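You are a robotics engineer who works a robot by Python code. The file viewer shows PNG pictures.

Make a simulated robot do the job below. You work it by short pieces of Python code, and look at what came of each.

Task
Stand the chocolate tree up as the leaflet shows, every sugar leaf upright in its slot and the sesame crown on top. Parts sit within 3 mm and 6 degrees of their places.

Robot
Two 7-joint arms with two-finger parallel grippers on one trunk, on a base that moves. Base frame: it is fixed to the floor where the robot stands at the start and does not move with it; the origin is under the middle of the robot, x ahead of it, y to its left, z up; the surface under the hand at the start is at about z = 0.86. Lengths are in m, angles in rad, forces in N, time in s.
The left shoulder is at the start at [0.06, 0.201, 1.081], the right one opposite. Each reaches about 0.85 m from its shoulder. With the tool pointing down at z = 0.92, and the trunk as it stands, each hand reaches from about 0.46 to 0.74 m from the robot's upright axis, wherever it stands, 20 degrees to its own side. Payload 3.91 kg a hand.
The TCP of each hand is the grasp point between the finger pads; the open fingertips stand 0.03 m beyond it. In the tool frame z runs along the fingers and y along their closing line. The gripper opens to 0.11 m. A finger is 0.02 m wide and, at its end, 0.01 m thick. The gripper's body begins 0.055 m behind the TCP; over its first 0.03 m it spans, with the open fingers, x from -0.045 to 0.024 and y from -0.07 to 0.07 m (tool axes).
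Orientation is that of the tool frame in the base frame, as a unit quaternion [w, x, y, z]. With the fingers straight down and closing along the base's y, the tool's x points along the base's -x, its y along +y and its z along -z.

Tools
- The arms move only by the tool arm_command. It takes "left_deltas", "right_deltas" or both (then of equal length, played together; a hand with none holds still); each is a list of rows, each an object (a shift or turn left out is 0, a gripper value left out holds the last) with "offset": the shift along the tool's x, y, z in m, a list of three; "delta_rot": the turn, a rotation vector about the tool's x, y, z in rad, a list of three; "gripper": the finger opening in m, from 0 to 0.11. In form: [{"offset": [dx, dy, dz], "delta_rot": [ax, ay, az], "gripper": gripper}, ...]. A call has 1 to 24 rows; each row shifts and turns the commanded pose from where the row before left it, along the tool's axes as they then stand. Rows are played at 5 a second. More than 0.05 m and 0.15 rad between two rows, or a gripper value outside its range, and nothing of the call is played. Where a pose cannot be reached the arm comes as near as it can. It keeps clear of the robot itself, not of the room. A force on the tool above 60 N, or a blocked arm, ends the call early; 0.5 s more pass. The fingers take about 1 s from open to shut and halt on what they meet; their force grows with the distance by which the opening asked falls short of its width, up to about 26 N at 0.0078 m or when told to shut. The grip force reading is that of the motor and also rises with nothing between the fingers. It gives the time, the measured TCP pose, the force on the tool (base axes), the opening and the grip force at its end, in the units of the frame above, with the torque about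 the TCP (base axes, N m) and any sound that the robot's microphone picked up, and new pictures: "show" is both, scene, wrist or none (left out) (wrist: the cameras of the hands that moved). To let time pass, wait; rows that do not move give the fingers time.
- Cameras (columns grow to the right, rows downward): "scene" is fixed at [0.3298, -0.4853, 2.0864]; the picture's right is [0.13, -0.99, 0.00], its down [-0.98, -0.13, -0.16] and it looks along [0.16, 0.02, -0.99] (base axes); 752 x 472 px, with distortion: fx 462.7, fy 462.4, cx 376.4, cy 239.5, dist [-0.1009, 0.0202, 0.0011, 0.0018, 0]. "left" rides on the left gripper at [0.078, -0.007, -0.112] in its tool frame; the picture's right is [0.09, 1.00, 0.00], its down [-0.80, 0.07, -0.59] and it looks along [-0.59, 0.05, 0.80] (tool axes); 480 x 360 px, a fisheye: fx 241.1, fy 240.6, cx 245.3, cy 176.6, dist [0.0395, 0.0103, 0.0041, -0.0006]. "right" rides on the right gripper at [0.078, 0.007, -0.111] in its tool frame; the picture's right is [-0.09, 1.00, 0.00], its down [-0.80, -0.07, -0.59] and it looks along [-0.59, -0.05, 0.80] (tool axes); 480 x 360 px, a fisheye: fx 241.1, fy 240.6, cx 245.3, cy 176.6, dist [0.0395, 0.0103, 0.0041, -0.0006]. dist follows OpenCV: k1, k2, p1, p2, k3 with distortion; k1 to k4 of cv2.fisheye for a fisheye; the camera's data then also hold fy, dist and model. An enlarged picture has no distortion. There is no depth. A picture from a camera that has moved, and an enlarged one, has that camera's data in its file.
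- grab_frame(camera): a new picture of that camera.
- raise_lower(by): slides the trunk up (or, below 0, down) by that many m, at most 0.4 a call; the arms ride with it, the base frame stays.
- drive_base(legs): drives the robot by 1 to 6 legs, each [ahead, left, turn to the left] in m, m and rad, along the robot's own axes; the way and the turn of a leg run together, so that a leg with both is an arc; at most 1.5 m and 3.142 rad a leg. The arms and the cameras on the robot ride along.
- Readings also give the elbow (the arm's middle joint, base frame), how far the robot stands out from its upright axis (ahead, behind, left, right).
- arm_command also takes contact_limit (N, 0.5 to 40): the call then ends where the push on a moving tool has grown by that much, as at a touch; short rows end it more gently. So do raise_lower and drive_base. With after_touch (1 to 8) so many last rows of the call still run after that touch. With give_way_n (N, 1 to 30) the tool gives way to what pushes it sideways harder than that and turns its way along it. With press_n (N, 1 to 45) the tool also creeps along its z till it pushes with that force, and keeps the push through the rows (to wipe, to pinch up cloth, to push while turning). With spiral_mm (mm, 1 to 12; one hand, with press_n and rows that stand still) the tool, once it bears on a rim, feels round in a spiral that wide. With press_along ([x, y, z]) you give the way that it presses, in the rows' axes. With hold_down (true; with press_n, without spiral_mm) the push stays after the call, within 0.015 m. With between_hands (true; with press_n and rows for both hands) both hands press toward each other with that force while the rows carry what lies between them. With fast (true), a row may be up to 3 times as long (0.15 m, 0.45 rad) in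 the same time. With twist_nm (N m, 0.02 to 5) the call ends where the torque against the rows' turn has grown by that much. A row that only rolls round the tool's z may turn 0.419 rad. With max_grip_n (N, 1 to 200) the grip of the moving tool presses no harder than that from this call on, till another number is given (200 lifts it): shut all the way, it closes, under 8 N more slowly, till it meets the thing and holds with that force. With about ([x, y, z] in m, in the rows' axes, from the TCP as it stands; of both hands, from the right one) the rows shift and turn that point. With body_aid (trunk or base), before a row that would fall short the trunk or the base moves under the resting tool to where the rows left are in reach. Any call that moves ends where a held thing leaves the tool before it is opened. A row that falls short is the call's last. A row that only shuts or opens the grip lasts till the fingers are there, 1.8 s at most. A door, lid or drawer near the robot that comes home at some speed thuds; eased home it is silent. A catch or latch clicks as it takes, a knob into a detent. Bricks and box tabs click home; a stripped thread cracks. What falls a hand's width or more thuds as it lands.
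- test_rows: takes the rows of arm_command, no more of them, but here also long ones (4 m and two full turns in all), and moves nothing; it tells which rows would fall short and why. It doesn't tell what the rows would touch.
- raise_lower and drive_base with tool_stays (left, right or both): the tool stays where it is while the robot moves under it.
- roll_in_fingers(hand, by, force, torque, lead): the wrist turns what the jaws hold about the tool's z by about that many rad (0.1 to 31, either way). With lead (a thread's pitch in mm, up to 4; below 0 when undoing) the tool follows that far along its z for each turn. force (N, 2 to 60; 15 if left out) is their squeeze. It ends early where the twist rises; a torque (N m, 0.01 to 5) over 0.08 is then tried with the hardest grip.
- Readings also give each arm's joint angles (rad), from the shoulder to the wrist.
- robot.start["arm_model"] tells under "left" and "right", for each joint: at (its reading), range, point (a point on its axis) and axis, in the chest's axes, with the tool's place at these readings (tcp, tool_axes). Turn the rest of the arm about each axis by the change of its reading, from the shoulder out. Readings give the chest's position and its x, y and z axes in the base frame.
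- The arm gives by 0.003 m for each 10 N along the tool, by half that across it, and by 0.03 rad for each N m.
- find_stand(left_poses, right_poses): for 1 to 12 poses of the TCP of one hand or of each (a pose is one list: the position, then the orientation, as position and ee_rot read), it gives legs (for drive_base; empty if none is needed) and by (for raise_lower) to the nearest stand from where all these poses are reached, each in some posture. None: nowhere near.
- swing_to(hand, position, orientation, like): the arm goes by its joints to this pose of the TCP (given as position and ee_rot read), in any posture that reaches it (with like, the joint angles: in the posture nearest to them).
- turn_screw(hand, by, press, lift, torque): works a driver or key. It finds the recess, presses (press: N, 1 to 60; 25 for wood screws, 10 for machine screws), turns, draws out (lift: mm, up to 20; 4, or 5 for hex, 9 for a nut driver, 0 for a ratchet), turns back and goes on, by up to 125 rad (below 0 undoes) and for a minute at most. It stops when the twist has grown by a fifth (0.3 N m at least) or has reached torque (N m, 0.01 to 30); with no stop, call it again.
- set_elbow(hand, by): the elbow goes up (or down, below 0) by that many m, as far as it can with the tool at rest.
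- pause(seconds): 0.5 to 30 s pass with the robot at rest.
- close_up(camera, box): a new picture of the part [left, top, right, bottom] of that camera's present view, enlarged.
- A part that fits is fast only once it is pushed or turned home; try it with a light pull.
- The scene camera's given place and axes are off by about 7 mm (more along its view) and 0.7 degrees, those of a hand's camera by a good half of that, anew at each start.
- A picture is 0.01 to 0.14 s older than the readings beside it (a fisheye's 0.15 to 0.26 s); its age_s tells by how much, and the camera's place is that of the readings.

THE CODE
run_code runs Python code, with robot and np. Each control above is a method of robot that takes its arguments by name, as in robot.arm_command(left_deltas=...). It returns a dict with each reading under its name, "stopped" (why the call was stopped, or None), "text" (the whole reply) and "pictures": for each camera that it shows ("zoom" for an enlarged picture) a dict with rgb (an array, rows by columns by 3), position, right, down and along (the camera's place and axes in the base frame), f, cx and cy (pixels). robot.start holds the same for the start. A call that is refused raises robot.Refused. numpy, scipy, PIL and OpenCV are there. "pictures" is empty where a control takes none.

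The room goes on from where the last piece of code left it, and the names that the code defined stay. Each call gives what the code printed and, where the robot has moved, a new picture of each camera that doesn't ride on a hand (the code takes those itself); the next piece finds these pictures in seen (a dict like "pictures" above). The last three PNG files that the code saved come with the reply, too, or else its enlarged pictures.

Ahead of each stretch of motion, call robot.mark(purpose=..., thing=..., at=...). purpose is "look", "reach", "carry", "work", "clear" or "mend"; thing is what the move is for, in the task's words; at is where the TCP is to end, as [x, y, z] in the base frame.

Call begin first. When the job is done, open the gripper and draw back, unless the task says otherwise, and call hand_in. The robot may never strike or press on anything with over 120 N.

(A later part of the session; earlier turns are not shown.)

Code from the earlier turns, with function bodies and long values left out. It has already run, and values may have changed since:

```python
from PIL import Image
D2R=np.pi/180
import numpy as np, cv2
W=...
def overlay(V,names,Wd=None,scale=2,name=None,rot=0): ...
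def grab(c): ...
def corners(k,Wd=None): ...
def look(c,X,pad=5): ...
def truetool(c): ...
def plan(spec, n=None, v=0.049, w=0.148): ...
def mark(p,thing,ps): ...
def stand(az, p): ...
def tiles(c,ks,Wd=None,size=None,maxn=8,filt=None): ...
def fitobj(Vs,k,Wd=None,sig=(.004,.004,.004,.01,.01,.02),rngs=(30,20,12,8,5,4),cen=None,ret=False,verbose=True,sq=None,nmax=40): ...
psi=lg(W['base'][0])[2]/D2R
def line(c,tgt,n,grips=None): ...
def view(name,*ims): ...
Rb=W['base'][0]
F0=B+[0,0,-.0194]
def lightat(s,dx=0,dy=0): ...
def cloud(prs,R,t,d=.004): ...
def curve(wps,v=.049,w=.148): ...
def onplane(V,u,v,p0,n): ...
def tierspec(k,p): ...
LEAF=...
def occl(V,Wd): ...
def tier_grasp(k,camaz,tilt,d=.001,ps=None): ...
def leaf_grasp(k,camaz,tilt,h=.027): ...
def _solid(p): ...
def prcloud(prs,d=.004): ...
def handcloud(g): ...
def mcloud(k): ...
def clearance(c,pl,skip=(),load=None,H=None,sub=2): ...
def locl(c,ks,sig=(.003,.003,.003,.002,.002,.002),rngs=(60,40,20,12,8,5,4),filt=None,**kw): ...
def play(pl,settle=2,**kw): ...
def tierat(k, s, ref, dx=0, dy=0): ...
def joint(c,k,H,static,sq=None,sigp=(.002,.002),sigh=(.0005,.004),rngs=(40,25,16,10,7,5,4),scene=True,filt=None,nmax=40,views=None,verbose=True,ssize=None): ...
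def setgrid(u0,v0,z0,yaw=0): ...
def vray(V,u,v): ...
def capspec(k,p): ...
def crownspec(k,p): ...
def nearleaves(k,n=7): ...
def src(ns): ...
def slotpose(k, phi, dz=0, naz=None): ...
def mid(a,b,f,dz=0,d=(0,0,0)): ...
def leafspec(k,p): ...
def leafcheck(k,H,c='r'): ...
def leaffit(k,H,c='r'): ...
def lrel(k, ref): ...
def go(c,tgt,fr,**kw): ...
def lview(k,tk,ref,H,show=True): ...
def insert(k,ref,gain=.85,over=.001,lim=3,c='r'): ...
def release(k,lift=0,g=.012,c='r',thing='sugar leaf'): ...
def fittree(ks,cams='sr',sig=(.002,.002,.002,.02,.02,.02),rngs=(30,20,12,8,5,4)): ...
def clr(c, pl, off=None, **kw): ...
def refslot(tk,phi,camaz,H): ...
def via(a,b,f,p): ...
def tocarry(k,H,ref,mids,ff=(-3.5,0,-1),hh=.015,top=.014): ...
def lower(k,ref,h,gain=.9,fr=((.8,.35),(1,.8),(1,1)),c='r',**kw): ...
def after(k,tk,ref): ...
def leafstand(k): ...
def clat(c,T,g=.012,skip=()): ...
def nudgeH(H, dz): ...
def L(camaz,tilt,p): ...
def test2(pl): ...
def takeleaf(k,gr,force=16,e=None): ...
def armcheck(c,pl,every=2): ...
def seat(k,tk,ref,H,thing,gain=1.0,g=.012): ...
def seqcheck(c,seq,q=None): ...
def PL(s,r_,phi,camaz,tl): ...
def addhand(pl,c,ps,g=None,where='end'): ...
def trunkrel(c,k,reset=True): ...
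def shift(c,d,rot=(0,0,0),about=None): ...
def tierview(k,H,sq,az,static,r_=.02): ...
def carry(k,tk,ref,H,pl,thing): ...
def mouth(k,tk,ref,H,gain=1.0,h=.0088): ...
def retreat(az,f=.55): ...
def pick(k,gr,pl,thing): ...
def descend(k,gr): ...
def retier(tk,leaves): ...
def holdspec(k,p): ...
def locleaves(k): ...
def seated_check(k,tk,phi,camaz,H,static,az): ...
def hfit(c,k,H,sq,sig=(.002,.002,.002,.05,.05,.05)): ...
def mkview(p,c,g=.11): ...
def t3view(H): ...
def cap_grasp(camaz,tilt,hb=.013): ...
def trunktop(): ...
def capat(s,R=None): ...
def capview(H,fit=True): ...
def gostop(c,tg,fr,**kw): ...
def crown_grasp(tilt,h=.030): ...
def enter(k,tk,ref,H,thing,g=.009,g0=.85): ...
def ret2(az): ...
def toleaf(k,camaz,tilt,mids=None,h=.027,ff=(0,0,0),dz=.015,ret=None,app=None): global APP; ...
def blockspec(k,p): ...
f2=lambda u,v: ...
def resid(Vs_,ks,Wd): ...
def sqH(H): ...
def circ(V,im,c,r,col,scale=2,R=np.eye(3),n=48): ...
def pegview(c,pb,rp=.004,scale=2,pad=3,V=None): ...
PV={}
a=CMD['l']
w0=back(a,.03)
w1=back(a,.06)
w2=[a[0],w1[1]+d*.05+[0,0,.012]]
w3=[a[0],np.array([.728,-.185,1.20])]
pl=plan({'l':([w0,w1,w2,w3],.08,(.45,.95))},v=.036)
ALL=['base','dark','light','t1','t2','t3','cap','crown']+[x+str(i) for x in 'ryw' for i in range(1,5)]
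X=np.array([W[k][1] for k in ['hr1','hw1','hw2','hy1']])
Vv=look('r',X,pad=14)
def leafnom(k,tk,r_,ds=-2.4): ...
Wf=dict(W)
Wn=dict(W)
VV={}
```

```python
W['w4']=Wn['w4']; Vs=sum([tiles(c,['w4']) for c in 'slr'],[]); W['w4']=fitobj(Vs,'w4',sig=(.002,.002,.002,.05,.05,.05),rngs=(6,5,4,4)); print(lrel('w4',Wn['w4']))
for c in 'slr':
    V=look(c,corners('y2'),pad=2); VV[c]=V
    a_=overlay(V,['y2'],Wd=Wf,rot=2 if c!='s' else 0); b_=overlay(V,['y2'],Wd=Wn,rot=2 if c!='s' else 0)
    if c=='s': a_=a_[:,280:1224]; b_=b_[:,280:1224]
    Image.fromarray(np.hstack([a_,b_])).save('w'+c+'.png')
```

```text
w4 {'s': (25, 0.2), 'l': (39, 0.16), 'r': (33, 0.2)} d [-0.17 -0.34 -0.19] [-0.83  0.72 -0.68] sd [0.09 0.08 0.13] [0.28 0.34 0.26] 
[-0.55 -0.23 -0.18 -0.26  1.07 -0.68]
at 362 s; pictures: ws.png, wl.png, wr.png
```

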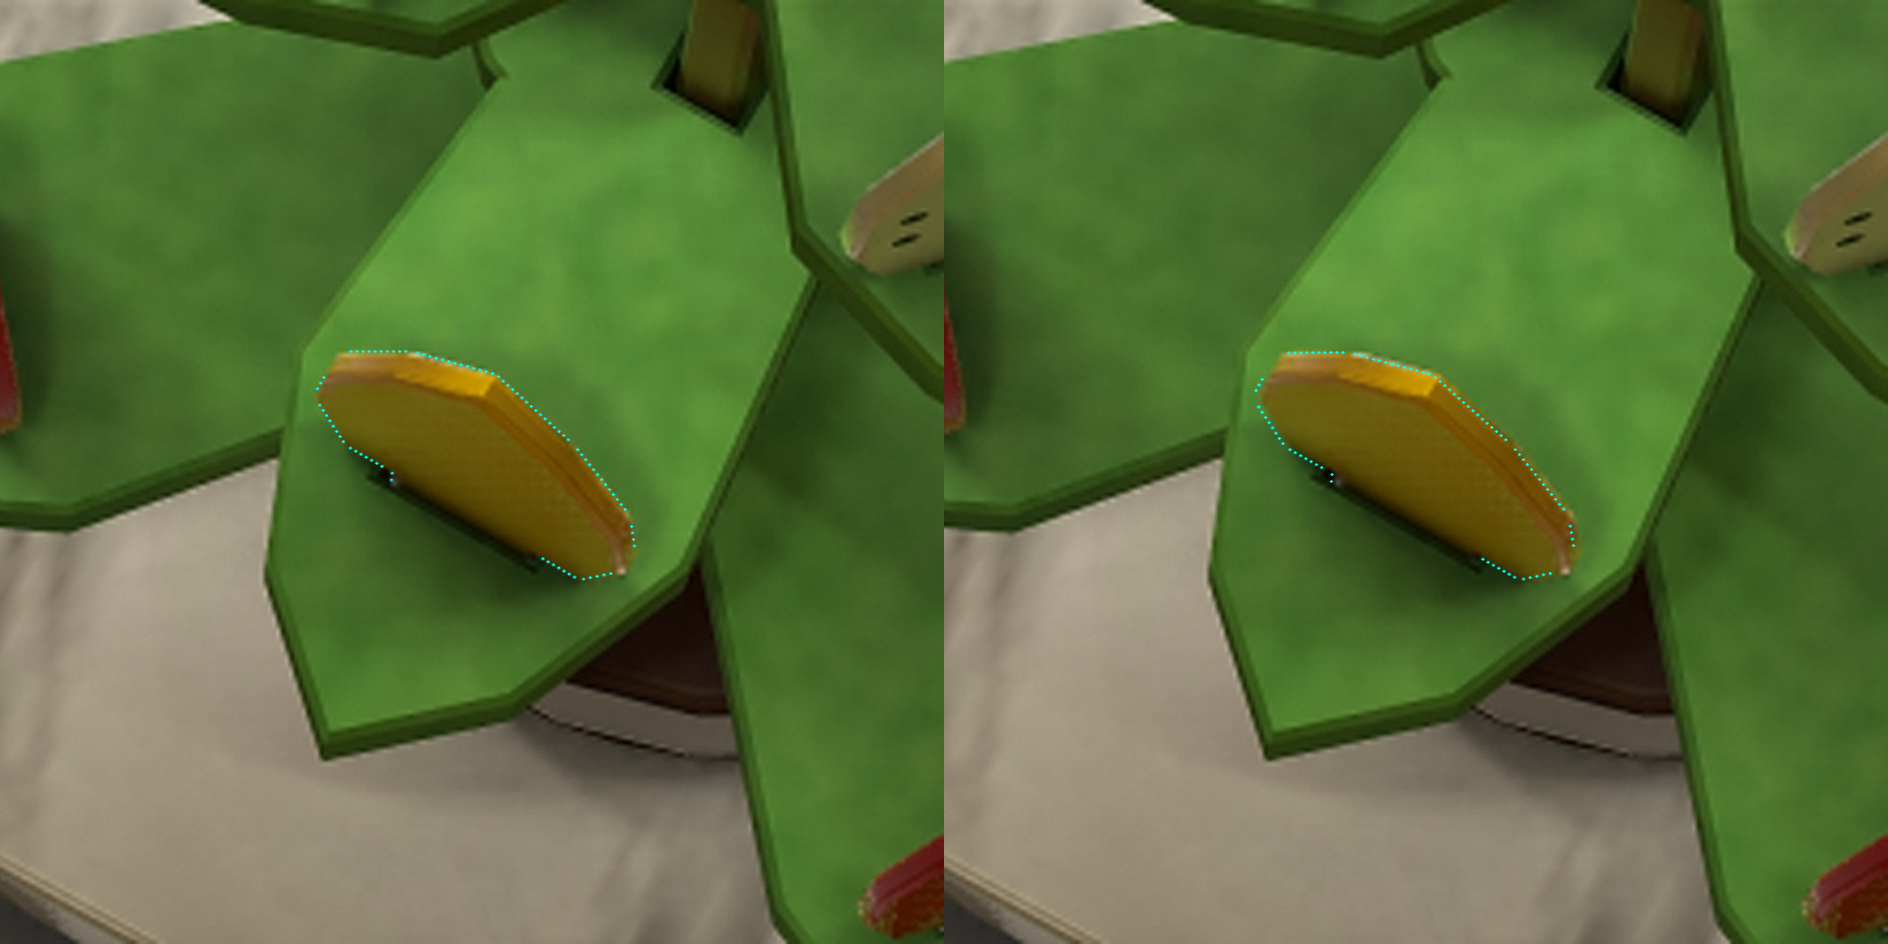

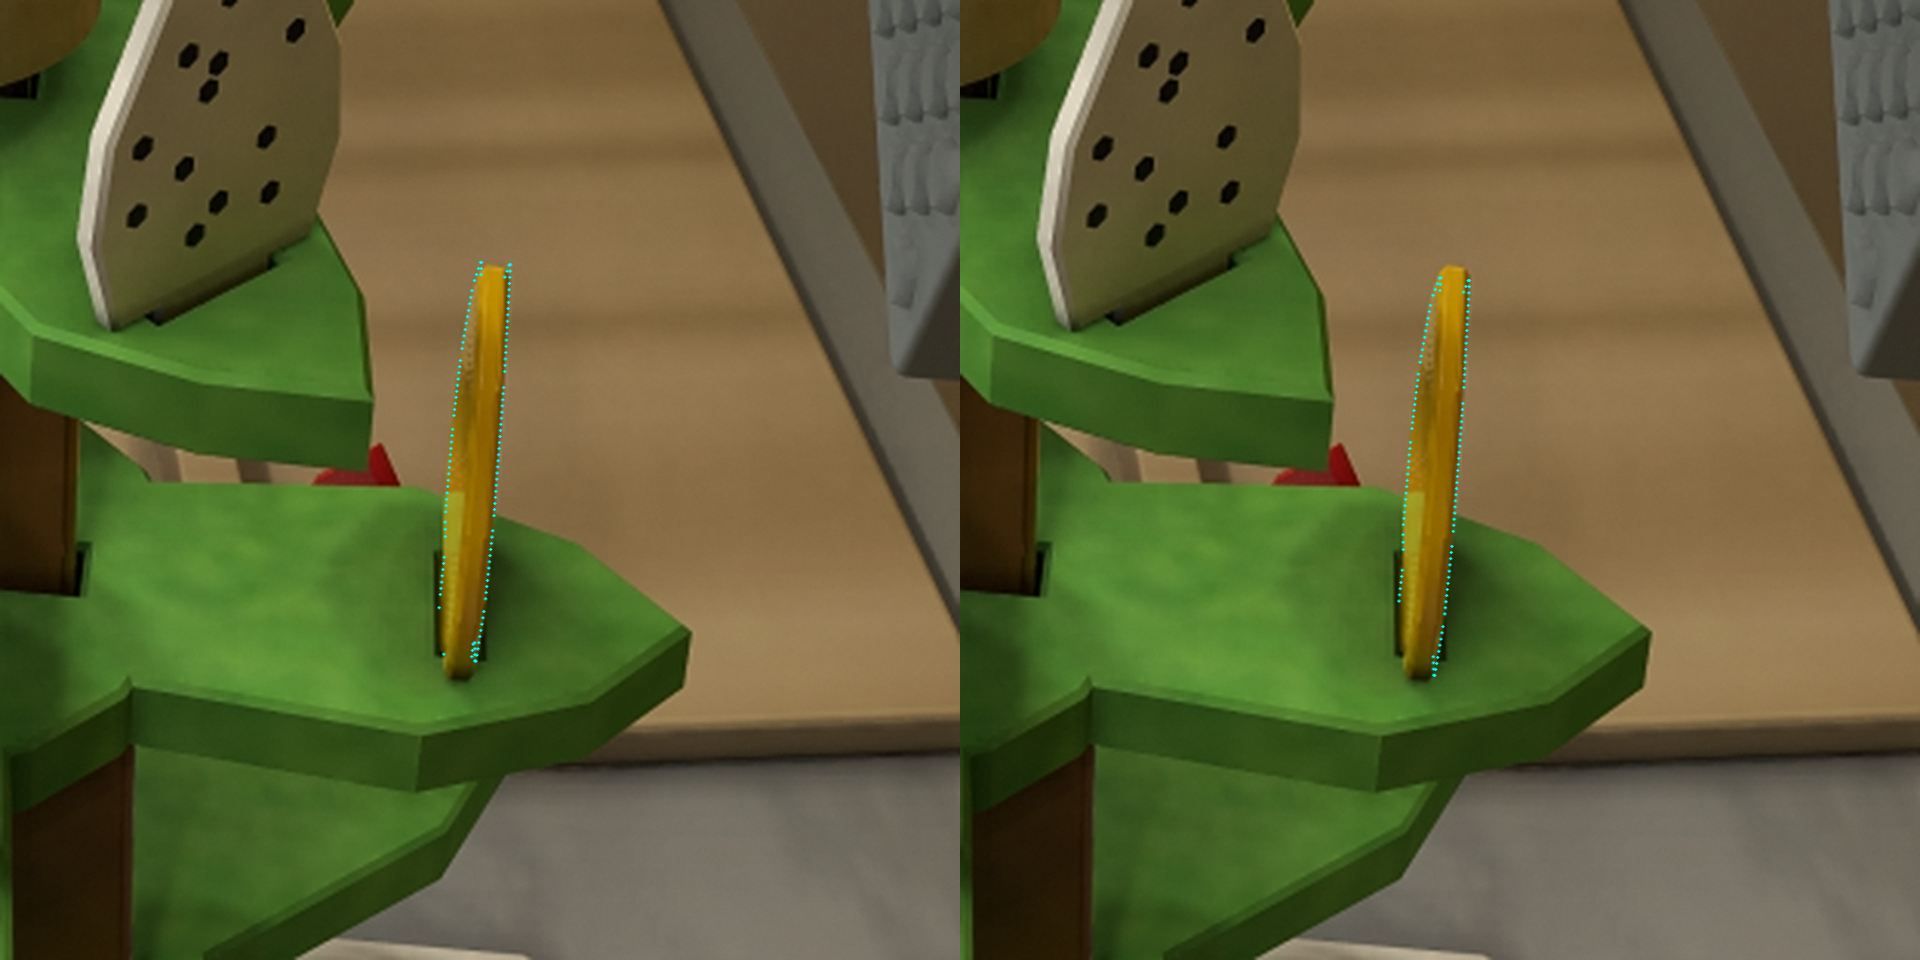

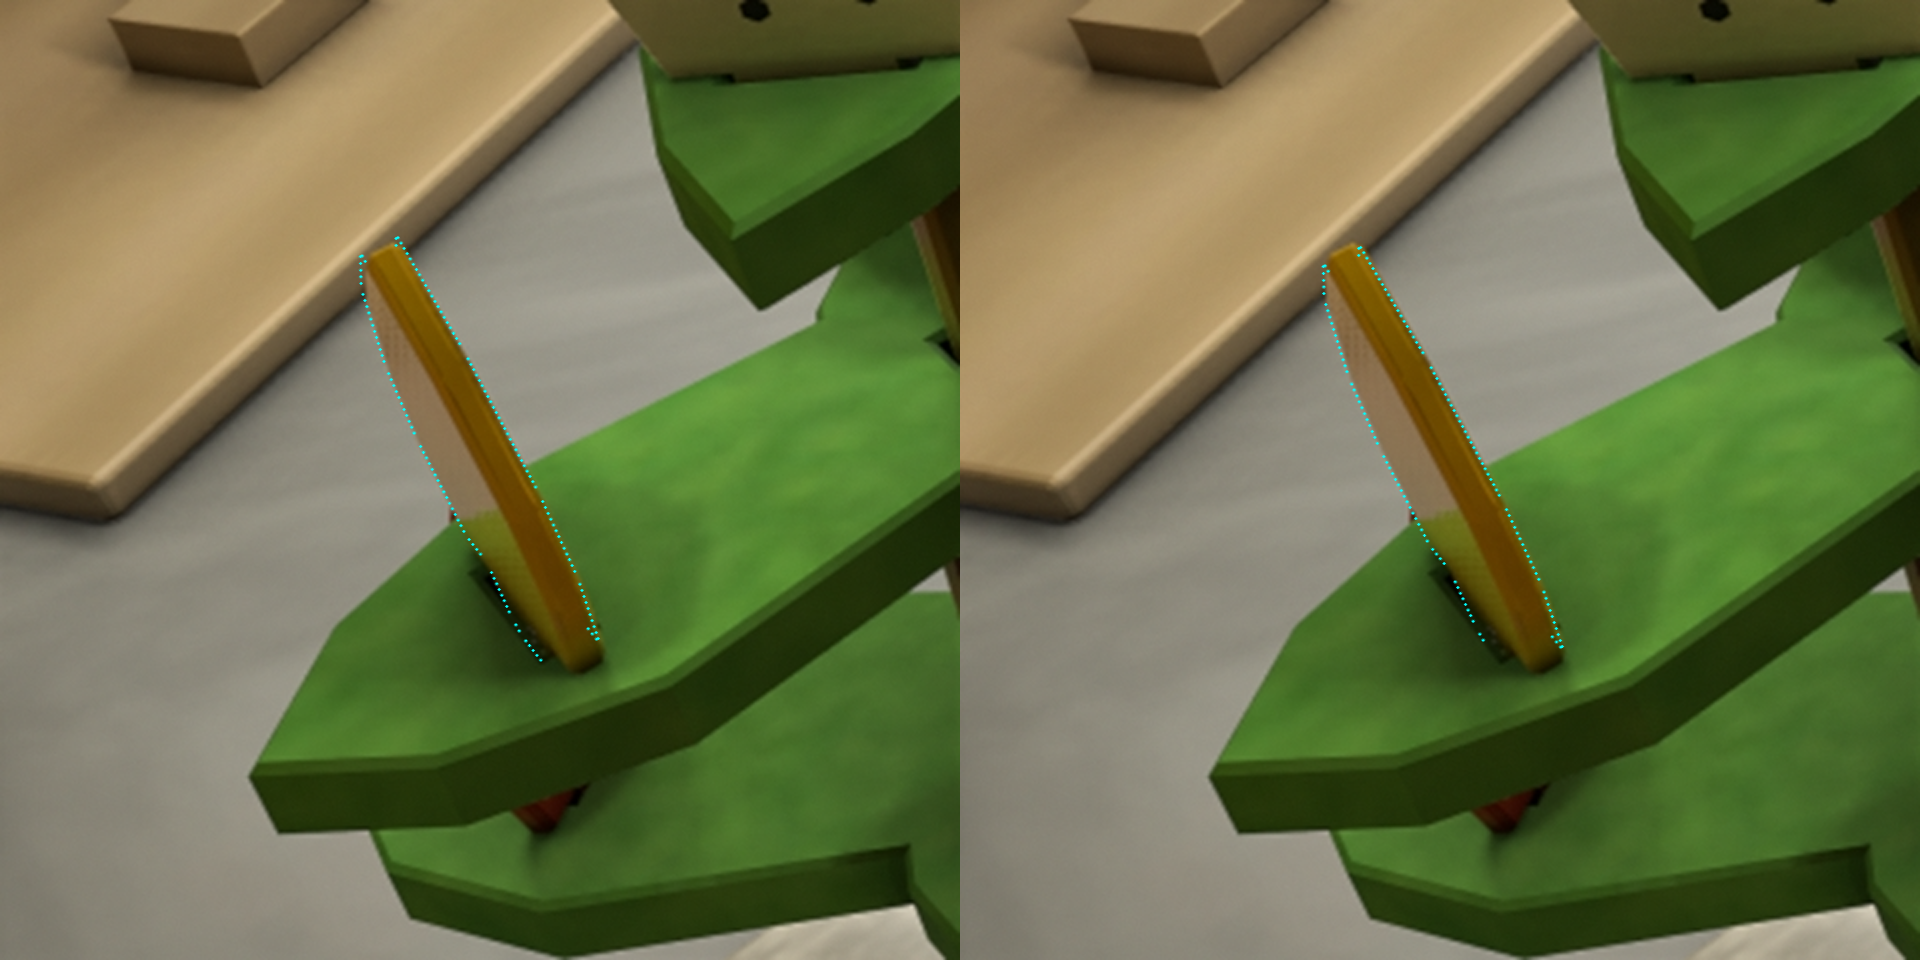

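Request:
hand_in()

```text
Handed in.
```

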